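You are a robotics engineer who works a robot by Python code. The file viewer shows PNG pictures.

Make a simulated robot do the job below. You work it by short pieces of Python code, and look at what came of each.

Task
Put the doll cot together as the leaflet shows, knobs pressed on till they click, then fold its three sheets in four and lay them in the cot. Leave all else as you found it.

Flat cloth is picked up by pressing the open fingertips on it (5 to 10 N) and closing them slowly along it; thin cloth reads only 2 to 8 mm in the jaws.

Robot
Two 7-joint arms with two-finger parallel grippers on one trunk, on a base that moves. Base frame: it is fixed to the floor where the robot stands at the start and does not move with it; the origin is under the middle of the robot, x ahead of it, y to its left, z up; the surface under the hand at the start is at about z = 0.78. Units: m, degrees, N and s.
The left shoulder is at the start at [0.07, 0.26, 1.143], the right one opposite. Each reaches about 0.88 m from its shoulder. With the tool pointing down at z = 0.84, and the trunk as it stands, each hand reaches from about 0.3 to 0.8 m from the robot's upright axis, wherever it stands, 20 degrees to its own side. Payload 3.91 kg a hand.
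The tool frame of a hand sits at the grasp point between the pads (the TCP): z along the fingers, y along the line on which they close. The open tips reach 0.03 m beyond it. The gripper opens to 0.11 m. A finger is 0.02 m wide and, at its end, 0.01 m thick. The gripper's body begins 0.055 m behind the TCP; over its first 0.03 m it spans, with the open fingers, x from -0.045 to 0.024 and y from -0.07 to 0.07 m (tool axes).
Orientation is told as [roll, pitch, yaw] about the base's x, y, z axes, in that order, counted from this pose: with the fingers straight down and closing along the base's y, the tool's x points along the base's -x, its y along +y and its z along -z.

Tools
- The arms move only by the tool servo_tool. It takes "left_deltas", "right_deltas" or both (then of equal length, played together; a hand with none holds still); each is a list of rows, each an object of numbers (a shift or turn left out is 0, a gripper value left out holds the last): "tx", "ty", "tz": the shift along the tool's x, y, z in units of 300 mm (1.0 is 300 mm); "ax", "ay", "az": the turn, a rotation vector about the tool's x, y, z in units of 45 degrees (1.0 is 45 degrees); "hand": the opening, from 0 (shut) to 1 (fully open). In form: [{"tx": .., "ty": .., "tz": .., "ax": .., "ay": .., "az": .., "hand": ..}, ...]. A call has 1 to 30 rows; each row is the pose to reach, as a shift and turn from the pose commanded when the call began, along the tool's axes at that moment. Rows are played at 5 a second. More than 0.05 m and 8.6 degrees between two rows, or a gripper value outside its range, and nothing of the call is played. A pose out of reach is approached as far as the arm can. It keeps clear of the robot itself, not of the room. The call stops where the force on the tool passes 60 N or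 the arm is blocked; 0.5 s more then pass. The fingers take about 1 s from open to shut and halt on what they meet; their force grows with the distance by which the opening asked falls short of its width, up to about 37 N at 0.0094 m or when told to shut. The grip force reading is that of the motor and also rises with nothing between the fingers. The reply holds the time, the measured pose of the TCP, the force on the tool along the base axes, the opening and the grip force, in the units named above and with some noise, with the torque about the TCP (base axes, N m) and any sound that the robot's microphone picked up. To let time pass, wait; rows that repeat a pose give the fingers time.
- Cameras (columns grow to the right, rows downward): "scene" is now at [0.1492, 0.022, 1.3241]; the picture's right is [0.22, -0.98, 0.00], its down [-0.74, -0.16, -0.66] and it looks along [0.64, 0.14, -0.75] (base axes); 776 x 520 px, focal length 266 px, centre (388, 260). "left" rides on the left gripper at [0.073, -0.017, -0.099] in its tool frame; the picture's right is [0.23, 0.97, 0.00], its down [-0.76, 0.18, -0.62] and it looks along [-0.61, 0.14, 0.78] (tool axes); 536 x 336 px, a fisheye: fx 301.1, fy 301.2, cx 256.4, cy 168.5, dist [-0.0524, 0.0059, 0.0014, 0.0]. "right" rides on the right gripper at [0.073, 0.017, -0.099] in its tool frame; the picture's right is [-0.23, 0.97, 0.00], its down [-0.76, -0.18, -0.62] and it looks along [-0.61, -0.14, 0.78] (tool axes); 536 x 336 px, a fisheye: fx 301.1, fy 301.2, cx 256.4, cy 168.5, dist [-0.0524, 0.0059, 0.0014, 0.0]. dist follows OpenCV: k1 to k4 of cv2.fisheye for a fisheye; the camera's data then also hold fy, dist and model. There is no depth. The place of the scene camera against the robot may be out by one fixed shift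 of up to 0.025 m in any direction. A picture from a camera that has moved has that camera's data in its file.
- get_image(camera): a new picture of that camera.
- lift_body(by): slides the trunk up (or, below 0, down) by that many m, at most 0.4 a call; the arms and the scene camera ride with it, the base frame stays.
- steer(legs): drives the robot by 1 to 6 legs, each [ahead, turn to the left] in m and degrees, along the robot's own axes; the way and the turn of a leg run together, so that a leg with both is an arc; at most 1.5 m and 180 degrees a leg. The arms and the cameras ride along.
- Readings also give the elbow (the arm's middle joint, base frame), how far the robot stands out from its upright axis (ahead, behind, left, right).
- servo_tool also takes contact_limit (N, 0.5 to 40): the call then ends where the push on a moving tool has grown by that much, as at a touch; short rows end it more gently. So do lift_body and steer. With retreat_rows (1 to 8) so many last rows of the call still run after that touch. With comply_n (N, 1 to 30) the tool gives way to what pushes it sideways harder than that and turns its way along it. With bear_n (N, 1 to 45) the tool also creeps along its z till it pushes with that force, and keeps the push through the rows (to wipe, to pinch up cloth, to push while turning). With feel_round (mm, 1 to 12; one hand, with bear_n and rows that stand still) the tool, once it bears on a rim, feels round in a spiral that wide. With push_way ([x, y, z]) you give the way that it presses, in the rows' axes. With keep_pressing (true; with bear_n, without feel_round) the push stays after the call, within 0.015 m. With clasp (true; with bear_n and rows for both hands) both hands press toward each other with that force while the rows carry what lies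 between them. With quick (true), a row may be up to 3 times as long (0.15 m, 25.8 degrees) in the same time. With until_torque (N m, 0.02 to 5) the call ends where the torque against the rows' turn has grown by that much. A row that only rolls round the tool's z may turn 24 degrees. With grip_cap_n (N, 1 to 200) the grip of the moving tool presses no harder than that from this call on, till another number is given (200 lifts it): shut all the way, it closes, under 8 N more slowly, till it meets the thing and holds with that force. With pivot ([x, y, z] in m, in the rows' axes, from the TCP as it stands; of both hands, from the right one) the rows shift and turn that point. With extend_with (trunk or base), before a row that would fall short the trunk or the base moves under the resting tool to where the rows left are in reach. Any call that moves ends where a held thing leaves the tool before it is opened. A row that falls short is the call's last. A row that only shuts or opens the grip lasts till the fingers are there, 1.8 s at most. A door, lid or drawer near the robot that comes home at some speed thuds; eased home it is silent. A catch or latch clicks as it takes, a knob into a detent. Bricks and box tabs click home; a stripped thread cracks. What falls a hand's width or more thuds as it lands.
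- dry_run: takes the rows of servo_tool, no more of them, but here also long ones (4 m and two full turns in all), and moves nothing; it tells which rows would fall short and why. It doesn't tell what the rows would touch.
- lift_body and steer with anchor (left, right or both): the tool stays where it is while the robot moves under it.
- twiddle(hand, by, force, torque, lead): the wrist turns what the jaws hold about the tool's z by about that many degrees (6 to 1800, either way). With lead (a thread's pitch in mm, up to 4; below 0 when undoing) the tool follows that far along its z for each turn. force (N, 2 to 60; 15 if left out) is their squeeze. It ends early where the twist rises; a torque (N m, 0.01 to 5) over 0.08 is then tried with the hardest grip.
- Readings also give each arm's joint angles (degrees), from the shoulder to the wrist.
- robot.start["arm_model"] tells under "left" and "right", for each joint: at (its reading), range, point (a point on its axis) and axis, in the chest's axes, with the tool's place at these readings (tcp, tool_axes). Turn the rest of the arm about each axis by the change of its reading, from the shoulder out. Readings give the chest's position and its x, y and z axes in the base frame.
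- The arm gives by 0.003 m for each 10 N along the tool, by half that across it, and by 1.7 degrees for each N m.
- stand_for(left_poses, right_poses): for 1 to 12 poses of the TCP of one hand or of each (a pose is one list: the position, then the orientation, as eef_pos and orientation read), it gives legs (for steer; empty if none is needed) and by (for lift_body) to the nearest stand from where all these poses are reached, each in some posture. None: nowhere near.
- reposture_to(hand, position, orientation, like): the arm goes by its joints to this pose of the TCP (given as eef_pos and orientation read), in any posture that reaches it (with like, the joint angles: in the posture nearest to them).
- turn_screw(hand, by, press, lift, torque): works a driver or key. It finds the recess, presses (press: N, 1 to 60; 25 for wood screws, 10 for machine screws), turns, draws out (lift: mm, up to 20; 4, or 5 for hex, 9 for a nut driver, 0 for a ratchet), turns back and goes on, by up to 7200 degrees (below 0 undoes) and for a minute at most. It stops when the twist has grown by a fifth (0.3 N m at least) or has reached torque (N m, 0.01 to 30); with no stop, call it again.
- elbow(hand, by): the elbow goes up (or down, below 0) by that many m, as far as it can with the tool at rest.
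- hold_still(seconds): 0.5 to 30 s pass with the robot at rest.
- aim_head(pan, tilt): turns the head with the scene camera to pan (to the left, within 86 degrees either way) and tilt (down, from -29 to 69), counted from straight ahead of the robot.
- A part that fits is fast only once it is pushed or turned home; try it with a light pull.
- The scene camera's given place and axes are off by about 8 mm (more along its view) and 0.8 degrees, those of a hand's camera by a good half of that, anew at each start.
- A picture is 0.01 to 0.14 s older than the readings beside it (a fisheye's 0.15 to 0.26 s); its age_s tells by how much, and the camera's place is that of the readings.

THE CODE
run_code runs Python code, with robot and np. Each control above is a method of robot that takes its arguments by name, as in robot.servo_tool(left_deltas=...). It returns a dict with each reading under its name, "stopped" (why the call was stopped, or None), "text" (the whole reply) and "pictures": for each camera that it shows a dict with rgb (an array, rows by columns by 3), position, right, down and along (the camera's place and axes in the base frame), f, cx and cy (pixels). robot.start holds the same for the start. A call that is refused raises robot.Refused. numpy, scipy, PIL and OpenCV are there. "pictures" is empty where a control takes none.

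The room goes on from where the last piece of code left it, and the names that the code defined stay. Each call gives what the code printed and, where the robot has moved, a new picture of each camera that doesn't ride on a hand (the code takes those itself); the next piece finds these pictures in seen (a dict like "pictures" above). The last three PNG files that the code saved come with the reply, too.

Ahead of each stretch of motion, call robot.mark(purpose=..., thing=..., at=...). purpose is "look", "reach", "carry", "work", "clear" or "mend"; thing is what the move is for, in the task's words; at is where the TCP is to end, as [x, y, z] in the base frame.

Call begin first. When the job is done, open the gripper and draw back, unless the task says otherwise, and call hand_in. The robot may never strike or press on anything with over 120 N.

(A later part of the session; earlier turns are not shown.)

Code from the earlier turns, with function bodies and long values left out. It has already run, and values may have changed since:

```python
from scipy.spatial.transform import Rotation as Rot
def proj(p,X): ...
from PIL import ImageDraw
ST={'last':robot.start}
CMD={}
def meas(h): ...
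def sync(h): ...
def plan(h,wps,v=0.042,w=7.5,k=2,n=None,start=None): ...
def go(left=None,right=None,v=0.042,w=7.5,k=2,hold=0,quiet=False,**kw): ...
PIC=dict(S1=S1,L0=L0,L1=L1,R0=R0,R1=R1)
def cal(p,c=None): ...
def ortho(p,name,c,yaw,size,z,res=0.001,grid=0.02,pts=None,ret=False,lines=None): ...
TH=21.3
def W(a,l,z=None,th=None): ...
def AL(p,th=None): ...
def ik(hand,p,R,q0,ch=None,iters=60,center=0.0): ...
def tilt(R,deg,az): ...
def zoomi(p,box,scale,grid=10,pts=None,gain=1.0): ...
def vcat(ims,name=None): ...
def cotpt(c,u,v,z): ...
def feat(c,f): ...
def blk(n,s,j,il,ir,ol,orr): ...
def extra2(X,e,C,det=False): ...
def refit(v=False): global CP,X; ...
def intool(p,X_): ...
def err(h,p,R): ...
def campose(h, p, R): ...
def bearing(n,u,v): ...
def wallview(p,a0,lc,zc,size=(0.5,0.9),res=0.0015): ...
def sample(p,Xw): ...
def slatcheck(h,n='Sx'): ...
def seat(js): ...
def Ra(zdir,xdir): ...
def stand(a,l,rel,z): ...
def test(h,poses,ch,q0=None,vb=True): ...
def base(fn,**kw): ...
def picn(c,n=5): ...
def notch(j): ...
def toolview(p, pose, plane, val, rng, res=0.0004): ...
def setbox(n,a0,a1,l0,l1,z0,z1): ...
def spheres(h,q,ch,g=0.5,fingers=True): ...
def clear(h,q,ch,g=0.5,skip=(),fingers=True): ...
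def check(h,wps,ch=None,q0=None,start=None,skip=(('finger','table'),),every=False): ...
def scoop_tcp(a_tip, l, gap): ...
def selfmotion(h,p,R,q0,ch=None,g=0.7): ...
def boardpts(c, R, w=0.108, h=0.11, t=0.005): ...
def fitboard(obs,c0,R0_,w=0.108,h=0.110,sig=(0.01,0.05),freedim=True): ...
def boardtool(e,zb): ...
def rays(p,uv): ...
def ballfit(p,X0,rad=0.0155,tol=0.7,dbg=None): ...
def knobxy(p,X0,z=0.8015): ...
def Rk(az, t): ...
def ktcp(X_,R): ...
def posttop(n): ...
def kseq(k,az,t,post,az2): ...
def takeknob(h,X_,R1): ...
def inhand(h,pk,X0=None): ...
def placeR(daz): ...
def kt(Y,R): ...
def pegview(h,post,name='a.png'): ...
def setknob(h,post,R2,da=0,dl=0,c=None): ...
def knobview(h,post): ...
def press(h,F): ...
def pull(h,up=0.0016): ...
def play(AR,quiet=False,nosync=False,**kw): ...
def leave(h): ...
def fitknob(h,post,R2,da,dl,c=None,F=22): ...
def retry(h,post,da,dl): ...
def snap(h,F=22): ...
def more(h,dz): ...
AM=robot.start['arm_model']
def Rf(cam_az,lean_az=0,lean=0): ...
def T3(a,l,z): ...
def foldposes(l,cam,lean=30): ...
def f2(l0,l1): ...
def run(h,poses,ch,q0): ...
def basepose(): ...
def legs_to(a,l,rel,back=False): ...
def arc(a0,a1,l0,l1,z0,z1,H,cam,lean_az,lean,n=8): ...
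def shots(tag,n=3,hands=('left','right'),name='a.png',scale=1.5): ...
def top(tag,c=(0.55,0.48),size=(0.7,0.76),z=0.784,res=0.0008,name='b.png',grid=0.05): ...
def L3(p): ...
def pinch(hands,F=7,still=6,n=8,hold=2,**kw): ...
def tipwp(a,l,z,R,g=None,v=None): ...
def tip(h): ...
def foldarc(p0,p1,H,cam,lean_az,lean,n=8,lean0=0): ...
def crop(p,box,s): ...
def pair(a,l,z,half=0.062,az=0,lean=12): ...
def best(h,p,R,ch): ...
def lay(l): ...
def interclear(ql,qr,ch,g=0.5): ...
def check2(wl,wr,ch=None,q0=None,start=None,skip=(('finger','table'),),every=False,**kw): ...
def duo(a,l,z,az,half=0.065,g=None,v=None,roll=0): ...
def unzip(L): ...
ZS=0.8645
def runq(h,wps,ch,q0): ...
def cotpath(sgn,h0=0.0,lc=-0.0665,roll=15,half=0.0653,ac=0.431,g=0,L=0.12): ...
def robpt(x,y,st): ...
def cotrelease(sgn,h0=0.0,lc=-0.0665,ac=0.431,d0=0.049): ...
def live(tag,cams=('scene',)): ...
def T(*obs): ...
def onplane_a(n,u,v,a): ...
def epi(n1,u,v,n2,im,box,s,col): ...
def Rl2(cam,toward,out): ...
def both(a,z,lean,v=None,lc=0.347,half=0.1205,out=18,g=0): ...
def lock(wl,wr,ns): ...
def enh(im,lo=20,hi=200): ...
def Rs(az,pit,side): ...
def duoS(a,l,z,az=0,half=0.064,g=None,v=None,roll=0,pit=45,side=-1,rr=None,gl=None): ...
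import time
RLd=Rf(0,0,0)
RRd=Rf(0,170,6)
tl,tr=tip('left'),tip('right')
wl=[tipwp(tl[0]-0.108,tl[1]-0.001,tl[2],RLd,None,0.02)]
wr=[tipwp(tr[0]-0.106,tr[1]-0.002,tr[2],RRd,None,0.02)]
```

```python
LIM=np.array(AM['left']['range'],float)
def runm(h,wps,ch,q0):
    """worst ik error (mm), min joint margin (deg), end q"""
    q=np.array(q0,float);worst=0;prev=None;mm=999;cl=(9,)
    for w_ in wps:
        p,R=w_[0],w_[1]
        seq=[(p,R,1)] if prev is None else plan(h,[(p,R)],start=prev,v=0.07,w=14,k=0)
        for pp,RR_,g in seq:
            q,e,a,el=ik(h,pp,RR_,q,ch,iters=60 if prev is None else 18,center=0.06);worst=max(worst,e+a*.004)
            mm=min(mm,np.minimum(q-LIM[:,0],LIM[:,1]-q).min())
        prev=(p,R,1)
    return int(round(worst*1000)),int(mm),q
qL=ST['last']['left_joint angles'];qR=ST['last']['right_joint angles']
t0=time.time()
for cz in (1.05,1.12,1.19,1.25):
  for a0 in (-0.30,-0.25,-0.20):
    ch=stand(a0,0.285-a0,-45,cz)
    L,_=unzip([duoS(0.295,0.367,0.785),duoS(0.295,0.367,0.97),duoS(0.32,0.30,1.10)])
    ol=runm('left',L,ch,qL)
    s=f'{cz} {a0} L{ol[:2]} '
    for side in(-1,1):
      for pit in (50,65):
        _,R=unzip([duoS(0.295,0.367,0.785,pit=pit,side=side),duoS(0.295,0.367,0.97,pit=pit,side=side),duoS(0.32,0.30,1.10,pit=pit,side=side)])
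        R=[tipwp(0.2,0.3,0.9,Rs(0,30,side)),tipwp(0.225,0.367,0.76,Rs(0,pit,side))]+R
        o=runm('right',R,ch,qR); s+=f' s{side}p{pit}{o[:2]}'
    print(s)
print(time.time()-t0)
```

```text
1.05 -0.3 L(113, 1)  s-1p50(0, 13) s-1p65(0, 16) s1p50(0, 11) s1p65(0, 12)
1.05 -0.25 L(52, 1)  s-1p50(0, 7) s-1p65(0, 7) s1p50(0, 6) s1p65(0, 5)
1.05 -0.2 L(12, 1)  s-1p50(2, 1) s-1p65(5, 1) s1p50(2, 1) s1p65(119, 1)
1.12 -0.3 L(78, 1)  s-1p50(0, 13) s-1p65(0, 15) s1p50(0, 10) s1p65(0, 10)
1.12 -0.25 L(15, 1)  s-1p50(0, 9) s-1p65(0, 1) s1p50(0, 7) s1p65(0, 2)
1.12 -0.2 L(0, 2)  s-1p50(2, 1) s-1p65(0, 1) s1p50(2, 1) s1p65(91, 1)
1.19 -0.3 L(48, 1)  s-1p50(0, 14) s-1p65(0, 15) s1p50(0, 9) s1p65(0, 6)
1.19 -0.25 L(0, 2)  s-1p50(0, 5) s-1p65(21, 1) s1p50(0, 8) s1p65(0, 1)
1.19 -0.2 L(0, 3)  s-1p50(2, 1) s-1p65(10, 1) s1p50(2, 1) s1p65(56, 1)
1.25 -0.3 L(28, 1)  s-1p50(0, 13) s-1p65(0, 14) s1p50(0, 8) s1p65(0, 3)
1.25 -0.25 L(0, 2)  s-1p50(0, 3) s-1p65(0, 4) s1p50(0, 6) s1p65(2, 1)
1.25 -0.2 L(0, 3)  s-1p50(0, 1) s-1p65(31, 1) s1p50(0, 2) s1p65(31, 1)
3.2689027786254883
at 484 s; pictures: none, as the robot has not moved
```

```python
def duoS(a,l,z,az=0,half=0.064,g=None,v=None,roll=0,pit=55,side=-1,rr=None,gl=None,lf=0,dz=0.003,spin=0):
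    d=np.array([np.cos(np.radians(az)),np.sin(np.radians(az))])
    Rl=Rf(az,az,lf);Rr=Rs(az,pit,side)
    if spin: Rr=Rr@Rot.from_euler('z',spin,degrees=True).as_matrix()
    if roll: Rl=tilt(Rl,roll,TH+az+90+180)
    rr=roll if rr is None else rr
    if rr: Rr=tilt(Rr,rr,TH+az+90+180)
    return tipwp(a+d[0]*half,l+d[1]*half,z+0.001,Rl,g if gl is None else gl,v),tipwp(a-d[0]*half,l-d[1]*half,z+dz,Rr,g,v)
t0=time.time()
for cz in (1.19,1.25):
  for rel in (-30,-45):
    for back in (0.2,0.25,0.3):
        a0=-0.0806-back*np.cos(np.radians(rel)); l0=0.3656-back*np.sin(np.radians(rel))
        ch=stand(a0,l0,rel,cz)
        s=f'{cz} {rel} {back} '
        for pit in (50,60,70):
            seq=[duoS(0.295,0.367,0.785,pit=pit),duoS(0.295,0.367,0.97,pit=pit,lf=-5),duoS(0.28,0.33,1.19,pit=pit,lf=-10)]
            L,R=unzip(seq)
            R=[tipwp(0.2,0.3,0.9,Rs(0,30,-1)),tipwp(0.225,0.367,0.76,Rs(0,pit,-1))]+R
            if pit==50: s+=f'L{runm("left",L,ch,qL)[:2]}'
            o=runm('right',R,ch,qR); s+=f' p{pit}{o[:2]}'
            if pit==60: qq=o[2].round()
        print(s,qq)
def cotS(sgn,h0=0.0,lc=-0.0665,roll=15,rr=45,half=0.064,ac=0.431,g=0,L=0.12,pit=55,side=-1,lf=0):
    pts=[(-0.122,L+0.08,0,0.035),(-0.126,L+0.015,0,0.025),(-0.105,L-0.007,0,0.014),(-0.05,L-0.027,0.3,0.016),(0.005,0.055,0.7,0.016),(0.049,0.017,1,0.012)]
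    return [duoS(ac,lc+sgn*d,ZS+h0+h,0,half=half,g=g,v=v,roll=sgn*roll*r,rr=sgn*rr*r,pit=pit,side=side,lf=lf) for d,h,r,v in pts]
for cz in (1.19,1.25):
  for a0 in (-0.03,0.01,0.047):
    ch=stand(a0,0.285-a0,-45,cz)
    s=f'{cz} {a0} '
    for sgn in(1,-1):
      L,R=unzip([duoS(0.43,-0.0665,1.19,lf=-10)]+cotS(sgn,lf=-5))
      s+=f' |{sgn} L{runm("left",L,ch,[122,26,-129,67,-82,43,-11])[:2]}'
      for pit in (45,60):
        L,R=unzip([duoS(0.43,-0.0665,1.19,pit=pit)]+cotS(sgn,pit=pit))
        s+=f' p{pit}{runm("right",R,ch,[72,-16,-53,87,-78,-59,22])[:2]}'
    print(s)
print(time.time()-t0)
```

```text
1.19 -30 0.2 L(0, 3) p50(0, 4) p60(31, 1) p70(8, 1) [  53.  -22.  -43.  123.    1. -114.  -66.]
1.19 -30 0.25 L(0, 2) p50(0, 4) p60(0, 1) p70(15, 1) [  56.  -21.  -40.  116.    8. -114.  -74.]
1.19 -30 0.3 L(16, 1) p50(0, 5) p60(0, 1) p70(0, 1) [114.   1. -82. 103. -76. -33.  72.]
1.19 -45 0.2 L(0, 2) p50(0, 4) p60(13, 1) p70(31, 1) [  62.  -22.  -58.  120.   40. -114.  -88.]
1.19 -45 0.25 L(0, 2) p50(0, 5) p60(0, 2) p70(0, 1) [113.  -4. -77. 110. -73. -31.  70.]
1.19 -45 0.3 L(0, 1) p50(0, 10) p60(0, 7) p70(0, 5) [103.  -3. -68. 101. -75. -35.  52.]
1.25 -30 0.2 L(0, 4) p50(44, 1) p60(3, 1) p70(36, 1) [  47.  -18.  -47.  126.   -2. -114.  -60.]
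1.25 -30 0.25 L(0, 2) p50(0, 1) p60(0, 1) p70(0, 1) [  45.  -21.  -38.  119.   -9. -108.  -65.]
1.25 -30 0.3 L(0, 2) p50(0, 2) p60(0, 1) p70(0, 3) [  46.  -22.  -33.  111.   -7. -101.  -71.]
1.25 -45 0.2 L(0, 3) p50(28, 1) p60(0, 1) p70(0, 4) [  48.  -22.  -56.  122.   22. -109.  -82.]
1.25 -45 0.25 L(0, 2) p50(0, 4) p60(82, 1) p70(0, 1) [ 51. -22. -33. 108. -83. -78.   3.]
1.25 -45 0.3 L(0, 2) p50(0, 5) p60(0, 4) p70(0, 5) [ 90.  -4. -64. 103. -79. -45.  47.]
1.19 -0.03  |1 L(63, 1) p45(26, 1) p60(0, 1) |-1 L(57, 1) p45(0, 20) p60(0, 12)
1.19 0.01  |1 L(15, 1) p45(69, 1) p60(0, 11) |-1 L(9, 1) p45(0, 11) p60(0, 1)
1.19 0.047  |1 L(0, 8) p45(109, 1) p60(0, 1) |-1 L(0, 9) p45(0, 3) p60(38, 1)
1.25 -0.03  |1 L(53, 1) p45(20, 1) p60(0, 5) |-1 L(63, 1) p45(0, 20) p60(0, 13)
1.25 0.01  |1 L(5, 1) p45(65, 1) p60(0, 5) |-1 L(14, 1) p45(0, 10) p60(4, 1)
1.25 0.047  |1 L(0, 10) p45(106, 1) p60(8, 1) |-1 L(0, 8) p45(0, 1) p60(181, 1)
5.143538236618042
at 484 s; pictures: none, as the robot has not moved
```

```python
def cotS(sgn,h0=0.0,lc=-0.0665,roll=15,rr=10,sp=50,half=0.064,ac=0.431,g=0,L=0.12,pit=55,side=-1,lf=0):
    pts=[(-0.122,L+0.08,0,0.035),(-0.126,L+0.015,0,0.025),(-0.105,L-0.007,0,0.014),(-0.05,L-0.027,0.3,0.016),(0.005,0.055,0.7,0.016),(0.049,0.017,1,0.012)]
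    return [duoS(ac,lc+sgn*d,ZS+h0+h,0,half=half,g=g,v=v,roll=sgn*roll*r,rr=sgn*rr*r,spin=-sgn*sp*r,pit=pit,side=side,lf=lf) for d,h,r,v in pts]
print(AL(cotS(1)[-1][1][1][:,0]).round(2), AL(Rs(0,55,-1)[:,0]).round(2))
t0=time.time()
for rel in(-45,-60):
 for dx in (0.50,0.55,0.60):
  for dy in (0.0,0.1,0.2):
    # cot centre at (dx,dy) in robot axes
    t=np.radians(rel); a0=0.431-(dx*np.cos(t)-dy*np.sin(t)); l0=-0.0665-(dx*np.sin(t)+dy*np.cos(t))
    ch=stand(a0,l0,rel,1.25)
    s=f'{rel} {dx} {dy} ({a0:.2f},{l0:.2f})'
    L,R=unzip([duoS(0.43,-0.0665,1.19,lf=-10)]+cotS(1,lf=-5))
    s+=f' L{runm("left",L,ch,[122,26,-129,67,-82,43,-11])[:2]}'
    for pit in (40,50,60):
        L,R=unzip([duoS(0.43,-0.0665,1.19,pit=pit)]+cotS(1,pit=pit,rr=0))
        o=runm("right",R,ch,[90,-4,-64,103,-79,-45,47]);s+=f' p{pit}{o[:2]}'
    print(s,o[2].round())
print(time.time()-t0)
```

```text
[ 0.44 -0.52  0.73] [ 0. -1. -0.]
-45 0.5 0.0 (0.08,0.29) L(12, 1) p40(0, 8) p50(0, 1) p60(20, 1) [  42.   35. -100.  130.   28.  -54. -103.]
-45 0.5 0.1 (0.01,0.22) L(0, 11) p40(0, 18) p50(0, 11) p60(0, 5) [  41.   17.  -99.  121.   34.  -62. -107.]
-45 0.5 0.2 (-0.06,0.15) L(0, 9) p40(0, 7) p50(0, 13) p60(0, 15) [  74.   -7. -126.  108.    8.  -70.  -40.]
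-45 0.55 0.0 (0.04,0.32) L(42, 1) p40(0, 18) p50(0, 11) p60(0, 5) [ 41.  35. -85. 123.   4. -50. -88.]
-45 0.55 0.1 (-0.03,0.25) L(0, 1) p40(0, 21) p50(0, 20) p60(0, 14) [  53.   19. -102.  115.   15.  -58.  -81.]
-45 0.55 0.2 (-0.10,0.18) L(0, 8) p40(0, 11) p50(0, 17) p60(0, 21) [  70.   -2. -117.  102.    4.  -62.  -47.]
-45 0.6 0.0 (0.01,0.36) L(78, 1) p40(0, 19) p50(0, 21) p60(0, 16) [ 48.  34. -85. 116.  -3. -44. -78.]
-45 0.6 0.1 (-0.06,0.29) L(55, 1) p40(0, 20) p50(0, 21) p60(0, 22) [ 58.  19. -99. 108.   3. -51. -70.]
-45 0.6 0.2 (-0.13,0.22) L(30, 1) p40(0, 13) p50(0, 19) p60(0, 22) [  68.    1. -110.   95.   -0.  -53.  -50.]
-60 0.5 0.0 (0.18,0.37) L(0, 1) p40(0, 14) p50(0, 9) p60(0, 4) [ 37.  43. -76. 126. -14. -34. -86.]
-60 0.5 0.1 (0.09,0.32) L(0, 11) p40(0, 22) p50(0, 16) p60(0, 10) [ 44.  27. -86. 120.  -8. -44. -84.]
-60 0.5 0.2 (0.01,0.27) L(0, 8) p40(0, 20) p50(0, 24) p60(0, 22) [  55.   11. -100.  110.   -1.  -49.  -75.]
-60 0.55 0.0 (0.16,0.41) L(33, 1) p40(0, 20) p50(0, 19) p60(0, 15) [ 43.  41. -77. 119. -17. -28. -81.]
-60 0.55 0.1 (0.07,0.36) L(2, 1) p40(0, 21) p50(0, 23) p60(0, 20) [ 50.  27. -86. 113. -12. -37. -78.]
-60 0.55 0.2 (-0.02,0.31) L(0, 7) p40(0, 22) p50(0, 23) p60(0, 26) [ 58.  11. -98. 103.  -6. -41. -70.]
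-60 0.6 0.0 (0.13,0.45) L(74, 1) p40(0, 20) p50(0, 22) p60(0, 25) [ 49.  39. -79. 110. -18. -21. -78.]
-60 0.6 0.1 (0.04,0.40) L(60, 1) p40(0, 21) p50(0, 23) p60(0, 26) [ 55.  25. -87. 105. -14. -30. -74.]
-60 0.6 0.2 (-0.04,0.35) L(38, 1) p40(0, 21) p50(0, 23) p60(0, 27) [ 61.  10. -95.  94. -10. -33. -68.]
3.8279669284820557
at 484 s; pictures: none, as the robot has not moved
```

```python
def rel2(wp,st_from,st_to):
    """pose wp (world) as seen from stand st_from -> the same robot-frame pose at stand st_to"""
    Rz=Rot.from_euler('z',st_to[2]-st_from[2],degrees=True).as_matrix()
    p=Rz@(wp[0]-T3(st_from[0],st_from[1],0))+T3(st_to[0],st_to[1],0)
    return (p,Rz@wp[1])+tuple(wp[2:])
A_=basepose();print(A_)
def online(d,rel): return (A_[0]+d*np.cos(np.radians(rel)),A_[1]+d*np.sin(np.radians(rel)),rel)
for rel in(-50,-55,-60):
  for back in (0.29,0.32,0.35):
    S_=online(-back,rel); ch=stand(*S_,1.25); chA=stand(*A_,1.25)
    preL=tipwp(0.33,0.40,1.08,Rf(0,0,-5)); preR=tipwp(0.15,0.33,1.06,Rs(0,55,-1))
    o1=runm('left',[CMD['left'],tipwp(0.26,0.48,0.9,RLd),rel2(preL,S_,A_)],chA,qL); o2=runm('right',[CMD['right'],tipwp(0.256,0.26,0.9,RRd),rel2(preR,S_,A_)],chA,qR)
    s=f'{rel} {back} pre {o1[:2]} {o2[:2]}'
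    for pit in (55,65):
        L,R=unzip([duoS(0.295,0.367,0.785,pit=pit),duoS(0.295,0.367,0.97,pit=pit,lf=-5),duoS(0.28,0.33,1.19,pit=pit,lf=-10)])
        R=[preR,tipwp(0.2,0.367,0.76,Rs(0,pit,-1))]+R
        if pit==55: oL=runm("left",[preL]+L,ch,o1[2]); s+=f' L{oL[:2]}'
        o=runm('right',R,ch,o2[2]); s+=f' p{pit}{o[:2]}'
    print(s,o2[2].round(),o[2].round())
  for fw in (0.11,0.14):
    B_=online(fw,rel); ch=stand(*B_,1.25)
    L,R=unzip([duoS(0.43,-0.0665,1.19,lf=-10)]+cotS(1,lf=-5,rr=0))
    print('   cot',fw,np.round(B_,3),runm('left',L,ch,oL[2])[:2],runm('right',R,ch,o[2]))
```

```text
[-0.0806  0.3656  0.2   ]
-50 0.29 pre (0, 6) (0, 6) L(0, 2) p55(0, 6) p65(0, 5) [ 98.   0. -98. 120. -54. -47.  59.] [ 82.  -6. -59. 107. -78. -52.  39.]
-50 0.32 pre (0, 6) (0, 6) L(0, 2) p55(0, 8) p65(0, 13) [ 95.   3. -96. 115. -49. -44.  48.] [ 81.  -5. -58. 102. -71. -50.  28.]
-50 0.35 pre (0, 6) (0, 6) L(0, 1) p55(0, 12) p65(0, 16) [ 93.   5. -95. 110. -46. -41.  40.] [ 81.  -3. -60.  97. -63. -46.  20.]
   cot 0.11 [ -0.01    0.281 -50.   ] (0, 2) (0, 20, array([ 60.4325,  17.583 , -99.5744, 113.624 ,  -9.8327, -54.5123,
       -59.7687]))
   cot 0.14 [  0.009   0.258 -50.   ] (0, 11) (0, 14, array([  57.646 ,   17.5647, -100.4733,  117.7506,   -5.5993,  -59.4978,
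        -64.2913]))
-55 0.29 pre (0, 4) (0, 6) L(0, 2) p55(0, 8) p65(0, 10) [ 96.   1. -96. 119. -51. -46.  51.] [ 82.  -7. -59. 107. -74. -49.  34.]
-55 0.32 pre (0, 5) (0, 6) L(0, 2) p55(0, 11) p65(0, 16) [ 93.   3. -95. 115. -47. -42.  42.] [ 81.  -5. -60. 102. -66. -46.  25.]
-55 0.35 pre (0, 5) (0, 6) L(0, 1) p55(0, 14) p65(0, 16) [ 92.   5. -94. 110. -43. -38.  34.] [ 82.  -3. -61.  97. -60. -42.  18.]
   cot 0.11 [ -0.018   0.275 -55.   ] (0, 9) (0, 23, array([  63.2002,   10.6463, -101.7804,  108.4943,  -12.2751,  -51.0239,
        -56.4461]))
   cot 0.14 [ -0.      0.251 -55.   ] (0, 9) (0, 21, array([  61.7877,   10.2047, -103.5377,  112.5817,   -9.5586,  -56.1161,
        -58.0252]))
-60 0.29 pre (0, 3) (0, 6) L(0, 2) p55(0, 10) p65(0, 14) [ 94.   1. -95. 119. -48. -43.  43.] [ 82.  -7. -61. 107. -69. -45.  30.]
-60 0.32 pre (0, 3) (0, 6) L(0, 2) p55(0, 13) p65(0, 16) [ 92.   3. -94. 114. -44. -40.  36.] [ 82.  -5. -61. 103. -63. -42.  22.]
-60 0.35 pre (0, 4) (0, 6) L(0, 1) p55(0, 14) p65(0, 15) [ 90.   5. -93. 109. -42. -35.  29.] [ 83.  -4. -63.  98. -58. -38.  16.]
   cot 0.11 [ -0.026   0.27  -60.   ] (0, 7) (0, 24, array([  65.2708,    3.7935, -103.7024,  103.1094,  -13.8168,  -47.1059,
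        -54.2228]))
   cot 0.14 [ -0.011   0.244 -60.   ] (0, 7) (0, 24, array([  64.408 ,    3.0679, -105.5655,  107.1256,  -12.1487,  -52.1683,
        -54.2066]))
at 484 s; pictures: none, as the robot has not moved
```

```python
S_=online(-0.32,-55)
preL=tipwp(0.33,0.40,1.08,Rf(0,0,-5),0.049/0.11); preR=tipwp(0.15,0.33,1.06,Rs(0,60,-1),0.05/0.11)
tl,tr=tip('left'),tip('right')
wl=[tipwp(tl[0],tl[1],0.83,RLd,None,0.025),rel2(preL,S_,A_)]
wr=[tipwp(tr[0],tr[1]+0.003,0.83,RRd,None,0.025),rel2(preR,S_,A_)]
q_,e_=check2(wl,wr)
print(AL(wl[-1][0]),AL(wr[-1][0]))
# sweep during the turn
for rel in np.linspace(0,-55,6):
    ch=stand(A_[0],A_[1],rel,1.25); print(round(rel),clear('left',q_['left'],ch),clear('right',q_['right'],ch))
```

```text
14 rows; inter (0.084, 'j5', 'j5') ik {'left': 0.0, 'right': 0.0} clear {'left': (0.088, 'house', 'table'), 'right': (0.062, 'fore', 'NL')}
  end [ 124.   41. -122.  103.  -79.   18.   22.] [ 86.   6. -92. 116. -42. -49.  32.]
[0.4439 0.7214 1.1099] [0.3854 0.5144 1.075 ]
0 (0.3, 'finger', 'table') (0.13, 'upper', 'NL')
-11 (0.3, 'finger', 'table') (0.142, 'fore', 'NL')
-22 (0.3, 'finger', 'table') (0.079, 'cam', 'NL')
-33 (0.206, 'finger', 'FL') (0.047, 'cam', 'NL')
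-44 (0.09, 'finger', 'FL') (0.008, 'finger', 'NL')
-55 (0.049, 'finger', 'FL') (0.03, 'finger', 'NL')
at 484 s; pictures: none, as the robot has not moved
```

```python
preL=tipwp(0.33,0.40,1.12,Rf(0,0,-8),0.049/0.11); preR=tipwp(0.15,0.33,1.12,Rs(0,62,-1),0.05/0.11)
wl[-1]=rel2(preL,S_,A_); wr[-1]=rel2(preR,S_,A_)
q_,e_=check2(wl,wr)
ok=True
for rel in np.linspace(0,-55,12):
    ch=stand(A_[0],A_[1],rel,1.25); c=min(clear('left',q_['left'],ch),clear('right',q_['right'],ch)); ok&=c[0]>0.045
print(ok,c)
if ok:
    robot.mark(purpose='clear',thing='white sheet',at=L3(wr[-1][0]))
    go(left=wl,right=wr)
    robot.mark(purpose='reach',thing='white sheet',at=L3(preR[0]))
    base('steer',legs=[[0,-55.2],[-0.32,0]])
    print(basepose())
    r=robot.aim_head(pan=25,tilt=42); ST['last']=r
    top('z6',c=(0.34,0.40),size=(0.44,0.6),res=0.0006)
    shots('z6',2)
```

```text
14 rows; inter (0.085, 'j5', 'j5') ik {'left': 0.0, 'right': 0.0} clear {'left': (0.089, 'house', 'table'), 'right': (0.063, 'fore', 'NL')}
  end [ 130.   39. -124.  104.  -80.   21.   23.] [ 95.   5. -90. 118. -47. -45.  42.]
True (0.059, 'finger', 'NL')
t 488.3 stopped: None base [-0.2079, 0.3113, 21.5] chest z 1.2537
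  left [0.1538, 0.8313, 1.1475] [-0.3, 8.0, -103.7] F [0.0, -0.5, 0.0] T [0.06, -0.01, 0.01] w 0.0484 gf 0.1 q [132.5, 36.6, -129.5, 104.0, -74.9, 22.1, 23.6] el [-0.082, 0.861, 1.454]
  right [0.1725, 0.6187, 1.1307] [-61.9, -0.1, 166.4] F [0.0, -0.1, 0.7] T [-0.11, 0.06, 0.06] w 0.0499 gf 0.1 q [95.3, 5.2, -91.0, 118.5, -45.9, -45.6, 42.1] el [0.307, 0.23, 1.288]
  >> left joints allow a turn about the tool's z of: [200.0, -150.0] | right joints allow a turn about the tool's z of: [140.0, -230.0]
t 493.1 stopped: None base [-0.4781, 0.491, -33.4] chest z 1.2536
  left [0.1552, 0.4934, 1.1461] [-0.4, 7.9, -158.8] F [0.0, -0.6, -0.3] T [0.07, -0.02, 0.01] w 0.0484 gf 0.1 q [132.5, 36.6, -129.5, 103.9, -74.9, 22.1, 23.5] el [0.042, 0.705, 1.454]
  right [-0.0084, 0.3562, 1.1294] [-61.8, -0.2, 111.3] F [-0.4, -0.5, 0.7] T [0.0, 0.1, 0.09] w 0.0499 gf 0.0 q [95.3, 5.2, -91.0, 118.5, -45.9, -45.6, 42.0] el [-0.252, 0.024, 1.288]
[ -0.2671   0.6311 -54.7   ]
at 494 s; pictures: scene, b.png, a.png
```

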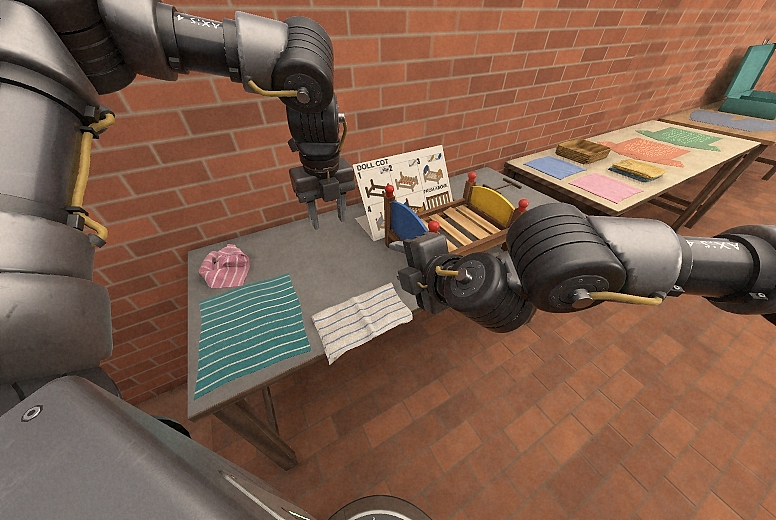

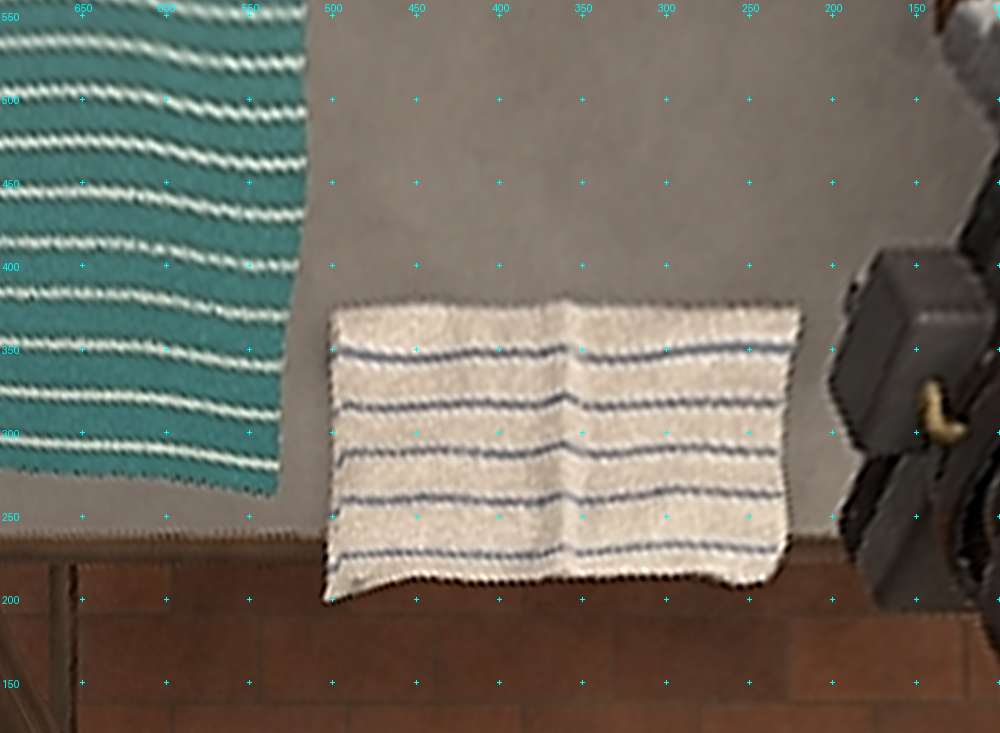

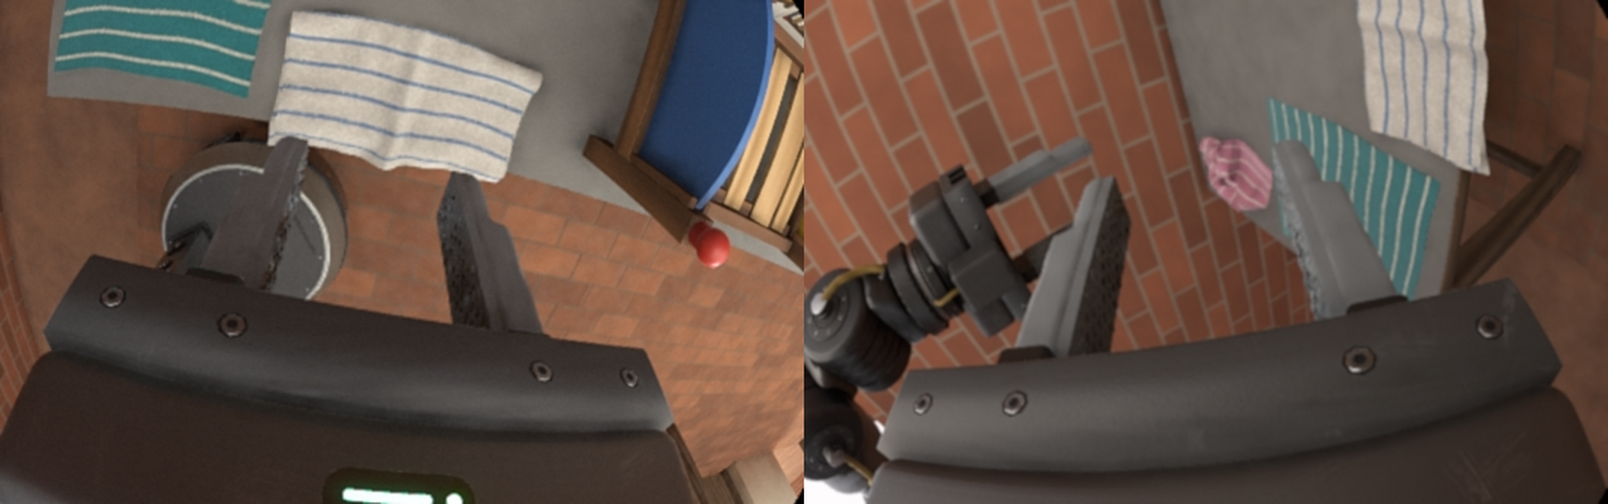

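```python
PIC['Lz6']=picn('left',6)
i1=ortho(PIC['Lz6'],'a.png',W(0.29,0.365),TH,(0.24,0.42),0.782,res=0.0003,grid=0.02)
```

```text
at 494 s; pictures: a.png
```

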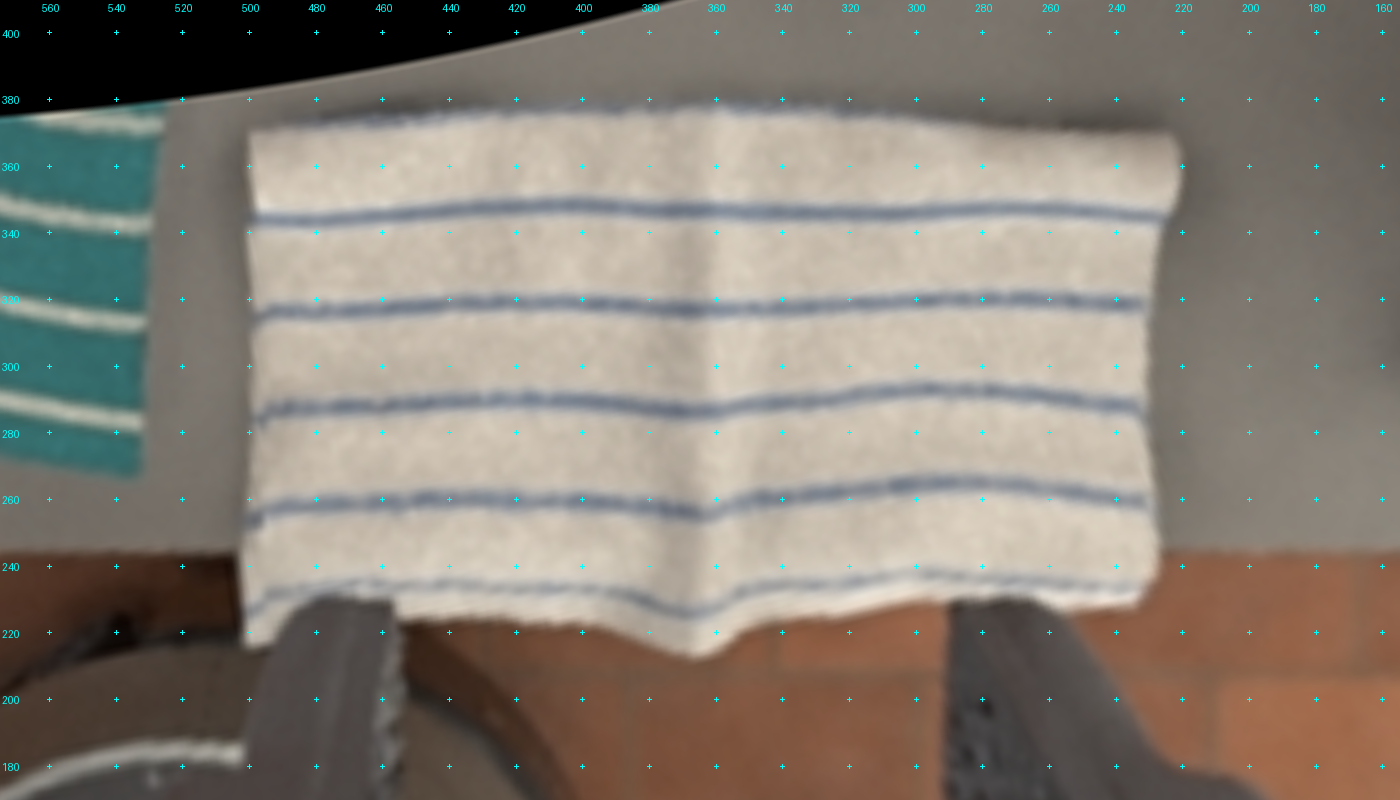

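```python
RS=Rs(0,65,-1); RLp=Rf(0,0,0); gS=0.05/0.11
wl=[tipwp(0.355,0.365,0.86,RLp),tipwp(0.360,0.361,0.80,RLp,None,0.02)]
wr=[tipwp(0.165,0.36,0.86,RS),tipwp(0.198,0.364,0.783,RS,None,0.025)]
q_,e_=check2(wl,wr)
robot.mark(purpose='reach',thing='white sheet',at=L3(wr[-1][0]))
go(left=wl,right=wr)
print(tip('left'),tip('right'))
shots('z7',4)
```

```text
12 rows; inter (0.125, 'block', 'finger') ik {'left': 0.0, 'right': 0.0} clear {'left': (0.1, 'house', 'table'), 'right': (0.119, 'house', 'table')}
  end [  85.   34. -117.   71.  -60.    6.    4.] [  47.   -1. -107.   75.   17.  -29.  -30.]
t 497.0 stopped: None base [-0.4782, 0.4911, -33.4] chest z 1.2536
  left [0.2025, 0.4685, 0.8312] [0.0, 0.1, -158.7] F [0.0, 0.0, 0.1] T [-0.01, 0.0, 0.01] w 0.0484 gf 0.0 q [87.7, 33.0, -123.7, 72.9, -55.8, 7.7, 7.7] el [0.099, 0.641, 1.223]
  right [0.026, 0.4023, 0.797] [-65.0, 0.2, 111.4] F [-0.4, -0.6, 0.6] T [0.01, 0.1, 0.11] w 0.0499 gf 0.0 q [56.0, -4.8, -121.8, 75.1, 21.8, -33.2, -15.9] el [-0.282, 0.118, 1.03]
  >> left joints allow a turn about the tool's z of: [190.0, -180.0] | right joints allow a turn about the tool's z of: [170.0, -180.0]
[0.3589 0.3629 0.8012] [0.1975 0.3654 0.7843]
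at 497 s; pictures: scene, a.png
```

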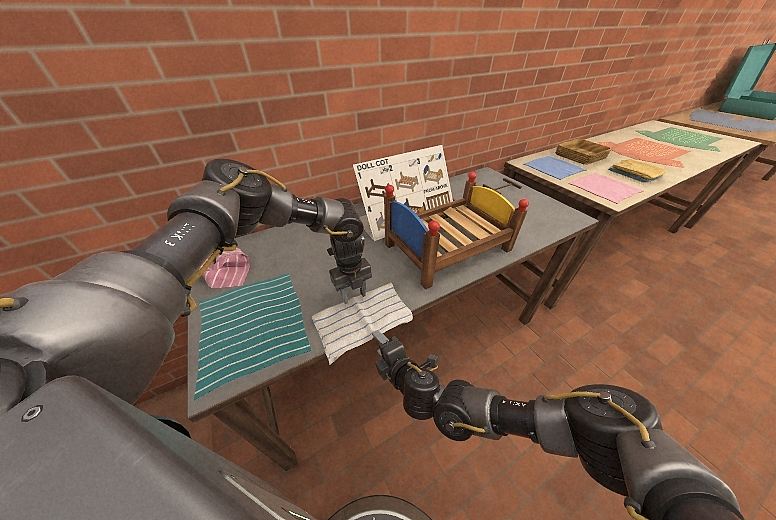

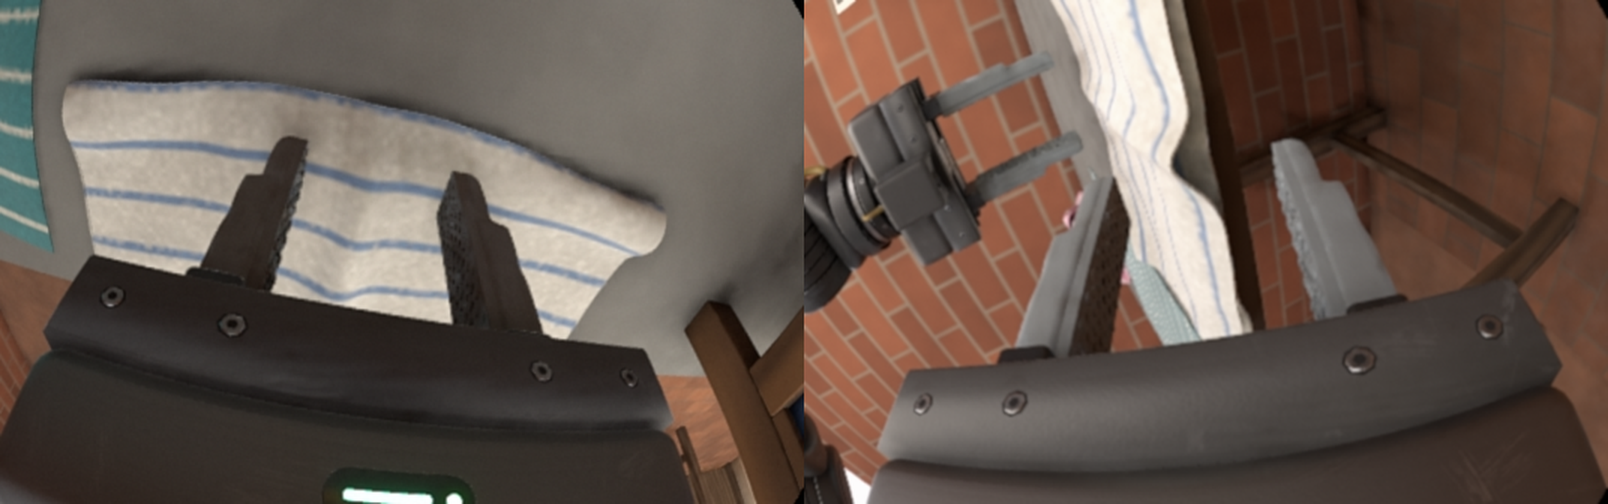

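```python
PIC['Rz7']=picn('right',8)
box=(160,0,380,230);s=5
im=enh(crop('Rz7',box,s),10,230);D=ImageDraw.Draw(im);pc=cal(PIC['Rz7'])
def ln(pts,col):
    D.line([((x-box[0]+.5)*s,(y-box[1]+.5)*s) for x,y in [proj(pc,T3(*p)) for p in pts]],fill=col)
ls=np.linspace(0.30,0.48,20)
ln([(0.242,l,0.78) for l in ls],(0,255,0)); ln([(0.242,l,0.76) for l in ls],(0,160,0))
ln([(a,0.364,0.78) for a in np.linspace(0.2,0.26,5)],(255,0,0))
ln([(0.215,0.364,z) for z in np.linspace(0.76,0.80,5)],(255,0,255))
im.save('a.png')
PIC['Sz7']=picn('scene',10)
enh(crop('Sz7',(310,280,420,370),10),30,240).save('b.png')
```

```text
at 497 s; pictures: a.png, b.png
```

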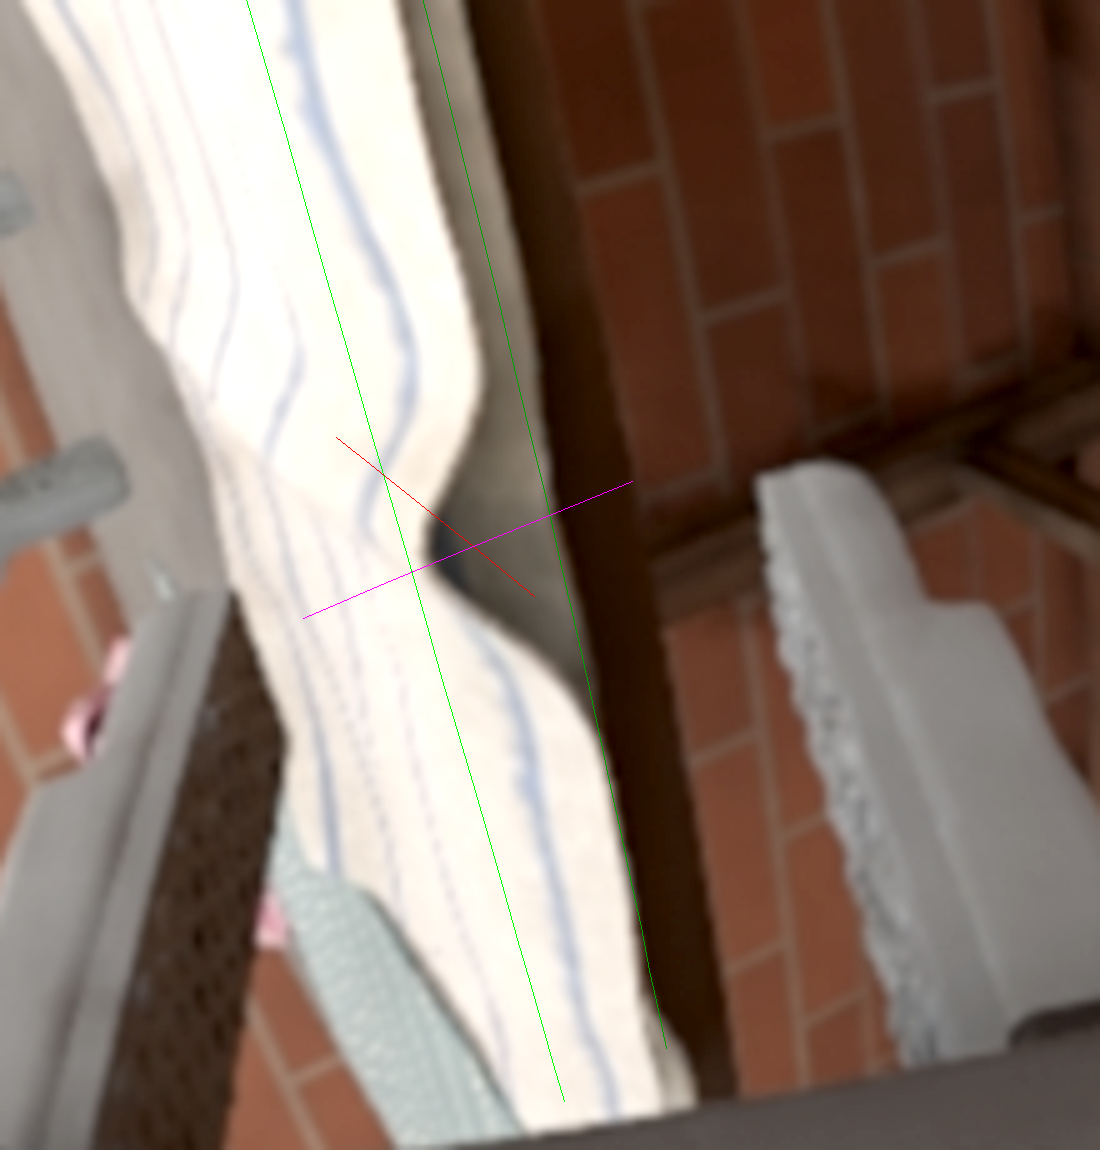

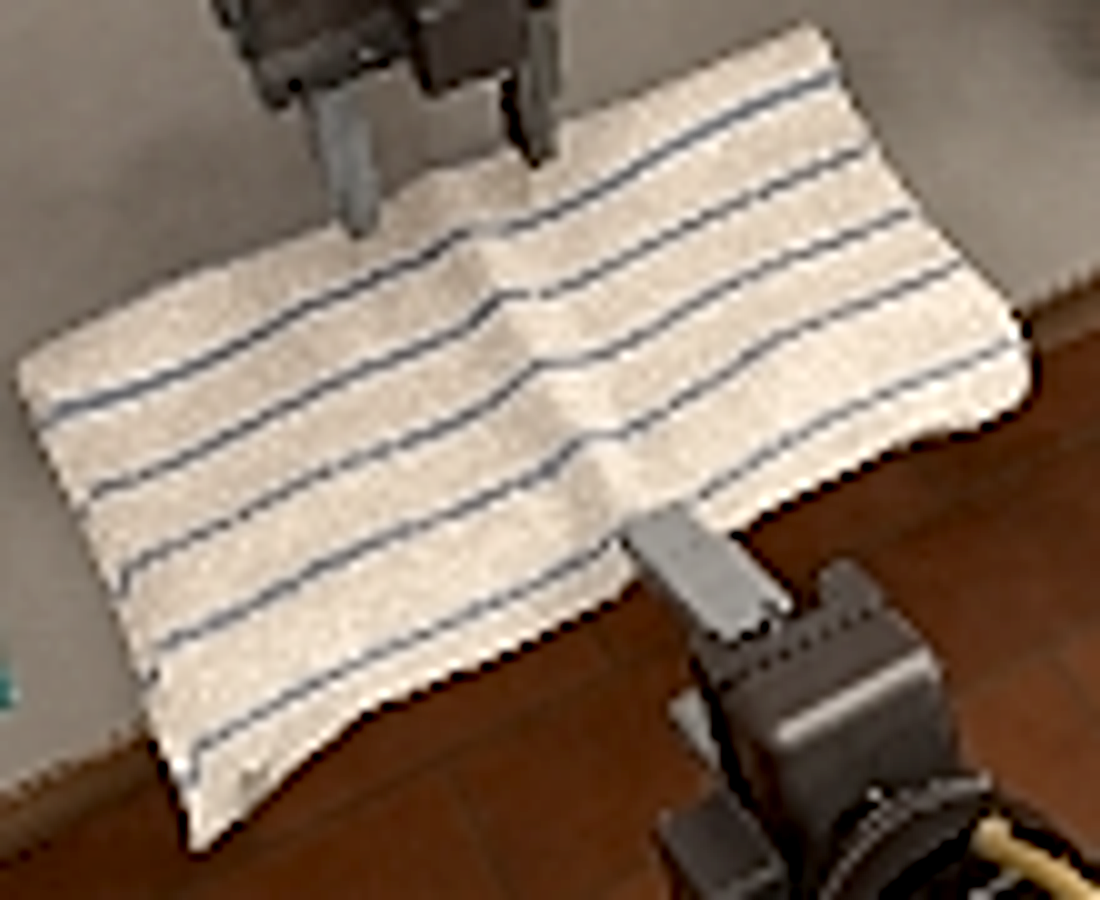

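```python
for h in('left','right'): sync(h)
def pcw(a,z,g,l=0.364,pit=65,v=None,R=None):
    t=np.radians(pit); return tipwp(a+g/2*np.cos(t),l,z+g/2*np.sin(t),RS if R is None else R,g/0.11,v)
wr=[pcw(0.205,0.751,0.05,v=0.02),pcw(0.2355,0.752,0.05,v=0.012),pcw(0.2355,0.784,0.05,v=0.008)]
wl=[tipwp(0.360,0.361,0.7865,RLp,None,0.01)]
robot.mark(purpose='reach',thing='white sheet',at=L3(wr[-1][0]))
go(left=wl,right=wr,k=1)
print(tip('left'),tip('right'))
shots('z8',3)
```

```text
t 499.1 stopped: None base [-0.4782, 0.4911, -33.4] chest z 1.2535
  left [0.2042, 0.4666, 0.8165] [0.0, 0.1, -158.7] F [-0.4, 0.3, 0.2] T [-0.04, -0.04, 0.0] w 0.0484 gf 0.0 q [85.9, 31.9, -123.9, 70.2, -54.6, 8.0, 6.8] el [0.097, 0.634, 1.212]
  right [0.0711, 0.4181, 0.8191] [-64.9, 0.2, 111.4] F [-0.4, 0.0, 0.3] T [0.0, 0.06, 0.03] w 0.0499 gf 0.1 q [57.2, -9.5, -116.5, 67.8, 14.1, -30.1, -12.8] el [-0.264, 0.144, 1.042]
  >> left joints allow a turn about the tool's z of: [190.0, -180.0] | right joints allow a turn about the tool's z of: [120.0, -190.0]
[0.3598 0.3606 0.7865] [0.2453 0.3637 0.8064]
at 499 s; pictures: scene, a.png
```

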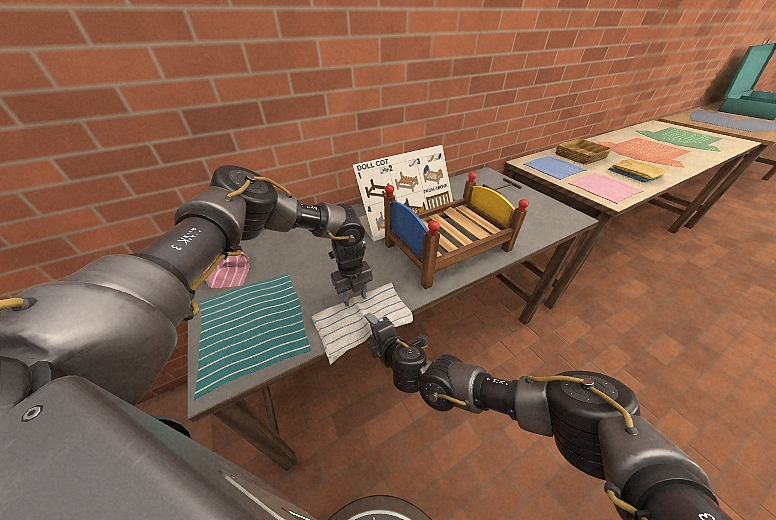

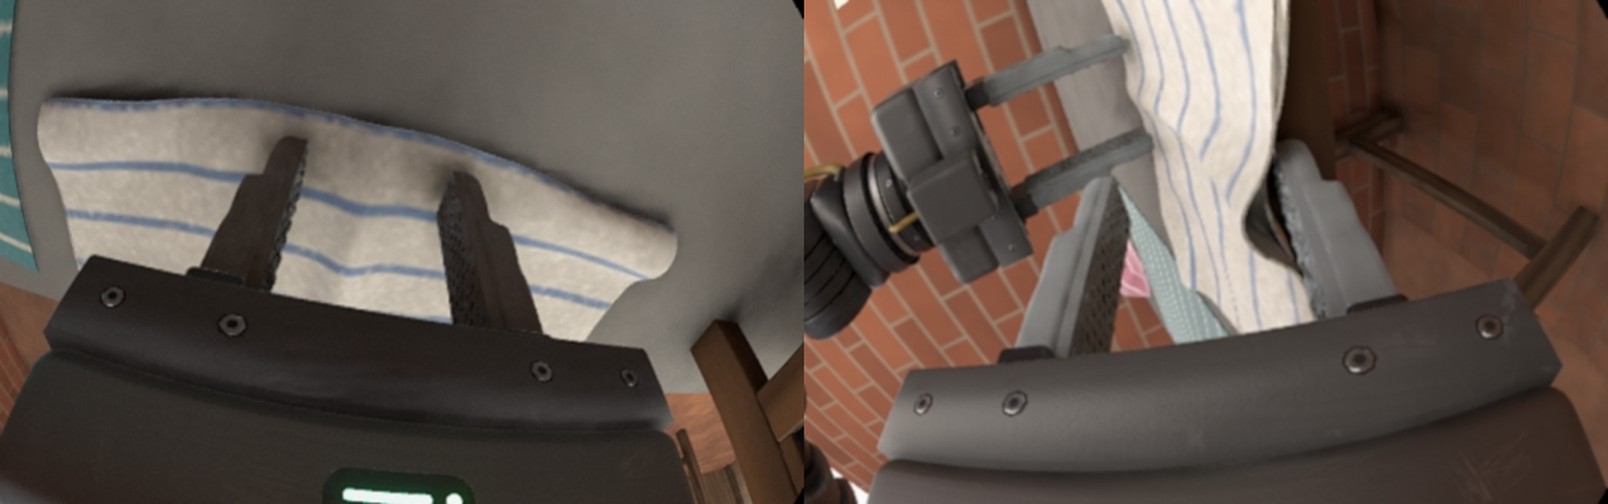

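```python
PIC['Rz8']=picn('right',8)
box=(250,60,380,230);s=7
im=enh(crop('Rz8',box,s),0,200);D=ImageDraw.Draw(im);pc=cal(PIC['Rz8'])
p,R=meas('right')
for d in (0.03,0.02,0.01,0.0):
    pts=[proj(pc,p+R@[x,0.025,d]) for x in(-0.01,0.01)]
    D.line([((x-box[0]+.5)*s,(y-box[1]+.5)*s) for x,y in pts],fill=(0,255,0))
im.save('a.png')
```

```text
at 499 s; pictures: a.png
```

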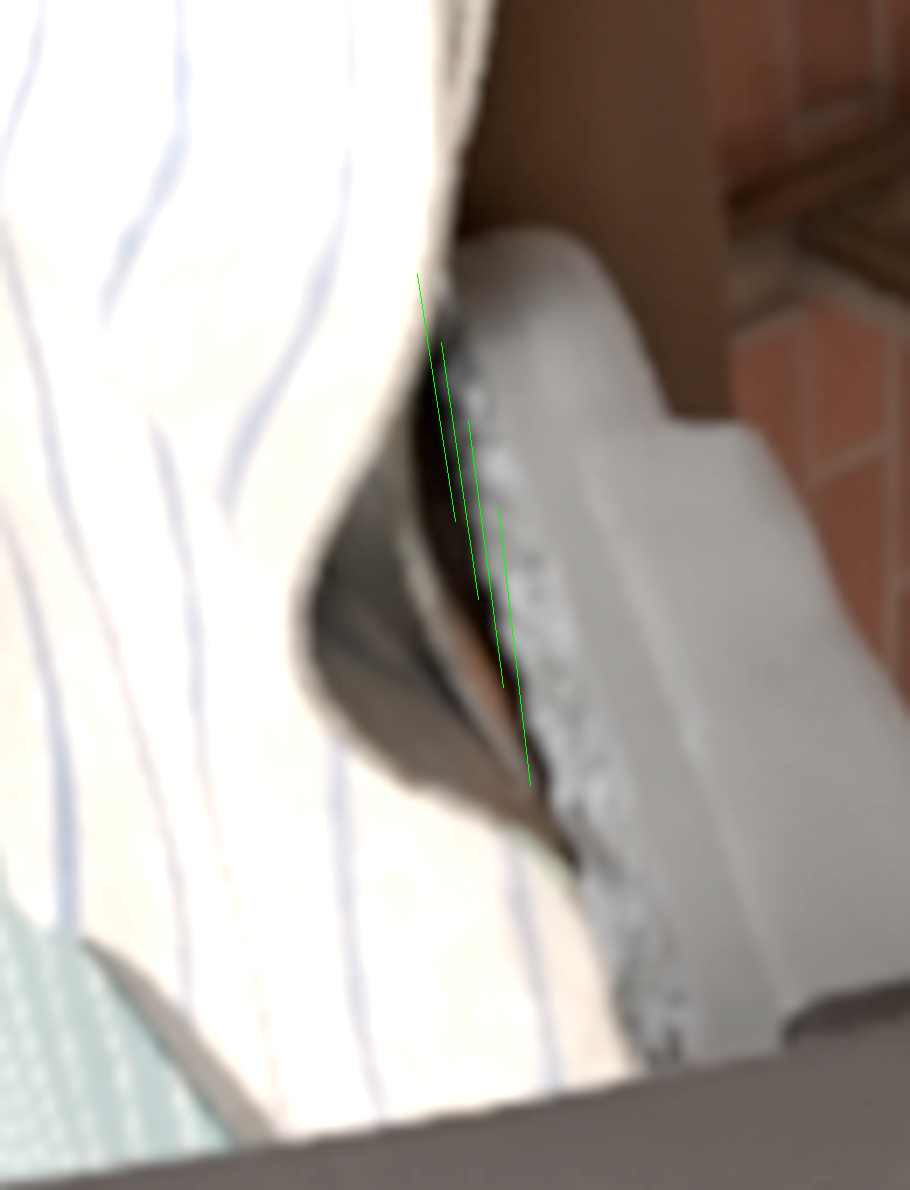

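```python
robot.mark(purpose='reach',thing='white sheet',at=L3(pcw(0.2355,0.784,0.003)[0]))
rows=[]
for i,g in enumerate([0.04,0.03,0.02,0.01,0.003,0.003,0.003]):
    p,R,_=pcw(0.2355,0.784,g)
    gg=[0.045,0.036,0.026,0.016,0.006,0,0][i]
    rows.append((p,R,gg/0.11))
play({'right':rows})
print(tip('right'))
pinch(['left'],F=7,still=4,n=8,hold=1)
print(tip('left'))
shots('z9',3)
```

```text
t 501.1 stopped: None base [-0.4782, 0.4911, -33.4] chest z 1.2535
  right [0.0617, 0.4145, 0.798] [-65.1, -0.1, 111.3] F [0.0, -0.3, 1.3] T [0.03, 0.07, 0.11] w 0.0027 gf 36.9 q [55.6, -9.4, -119.3, 65.8, 17.2, -28.7, -12.5] el [-0.27, 0.147, 1.033]
  >> right joints allow a turn about the tool's z of: [130.0, -190.0]
[0.2353 0.3638 0.7854]
t 509.9 stopped: None base [-0.4782, 0.4911, -33.4] chest z 1.2535
  left [0.2046, 0.4655, 0.8121] [0.2, -0.2, -158.5] F [-1.9, -0.5, 8.1] T [-0.03, 0.04, 0.0] w 0.0035 gf 16.4 q [85.0, 31.6, -123.4, 68.7, -54.3, 8.5, 6.2] el [0.096, 0.633, 1.207]
  >> left joints allow a turn about the tool's z of: [190.0, -190.0]
[0.3596 0.3593 0.7821]
at 510 s; pictures: scene, a.png
```

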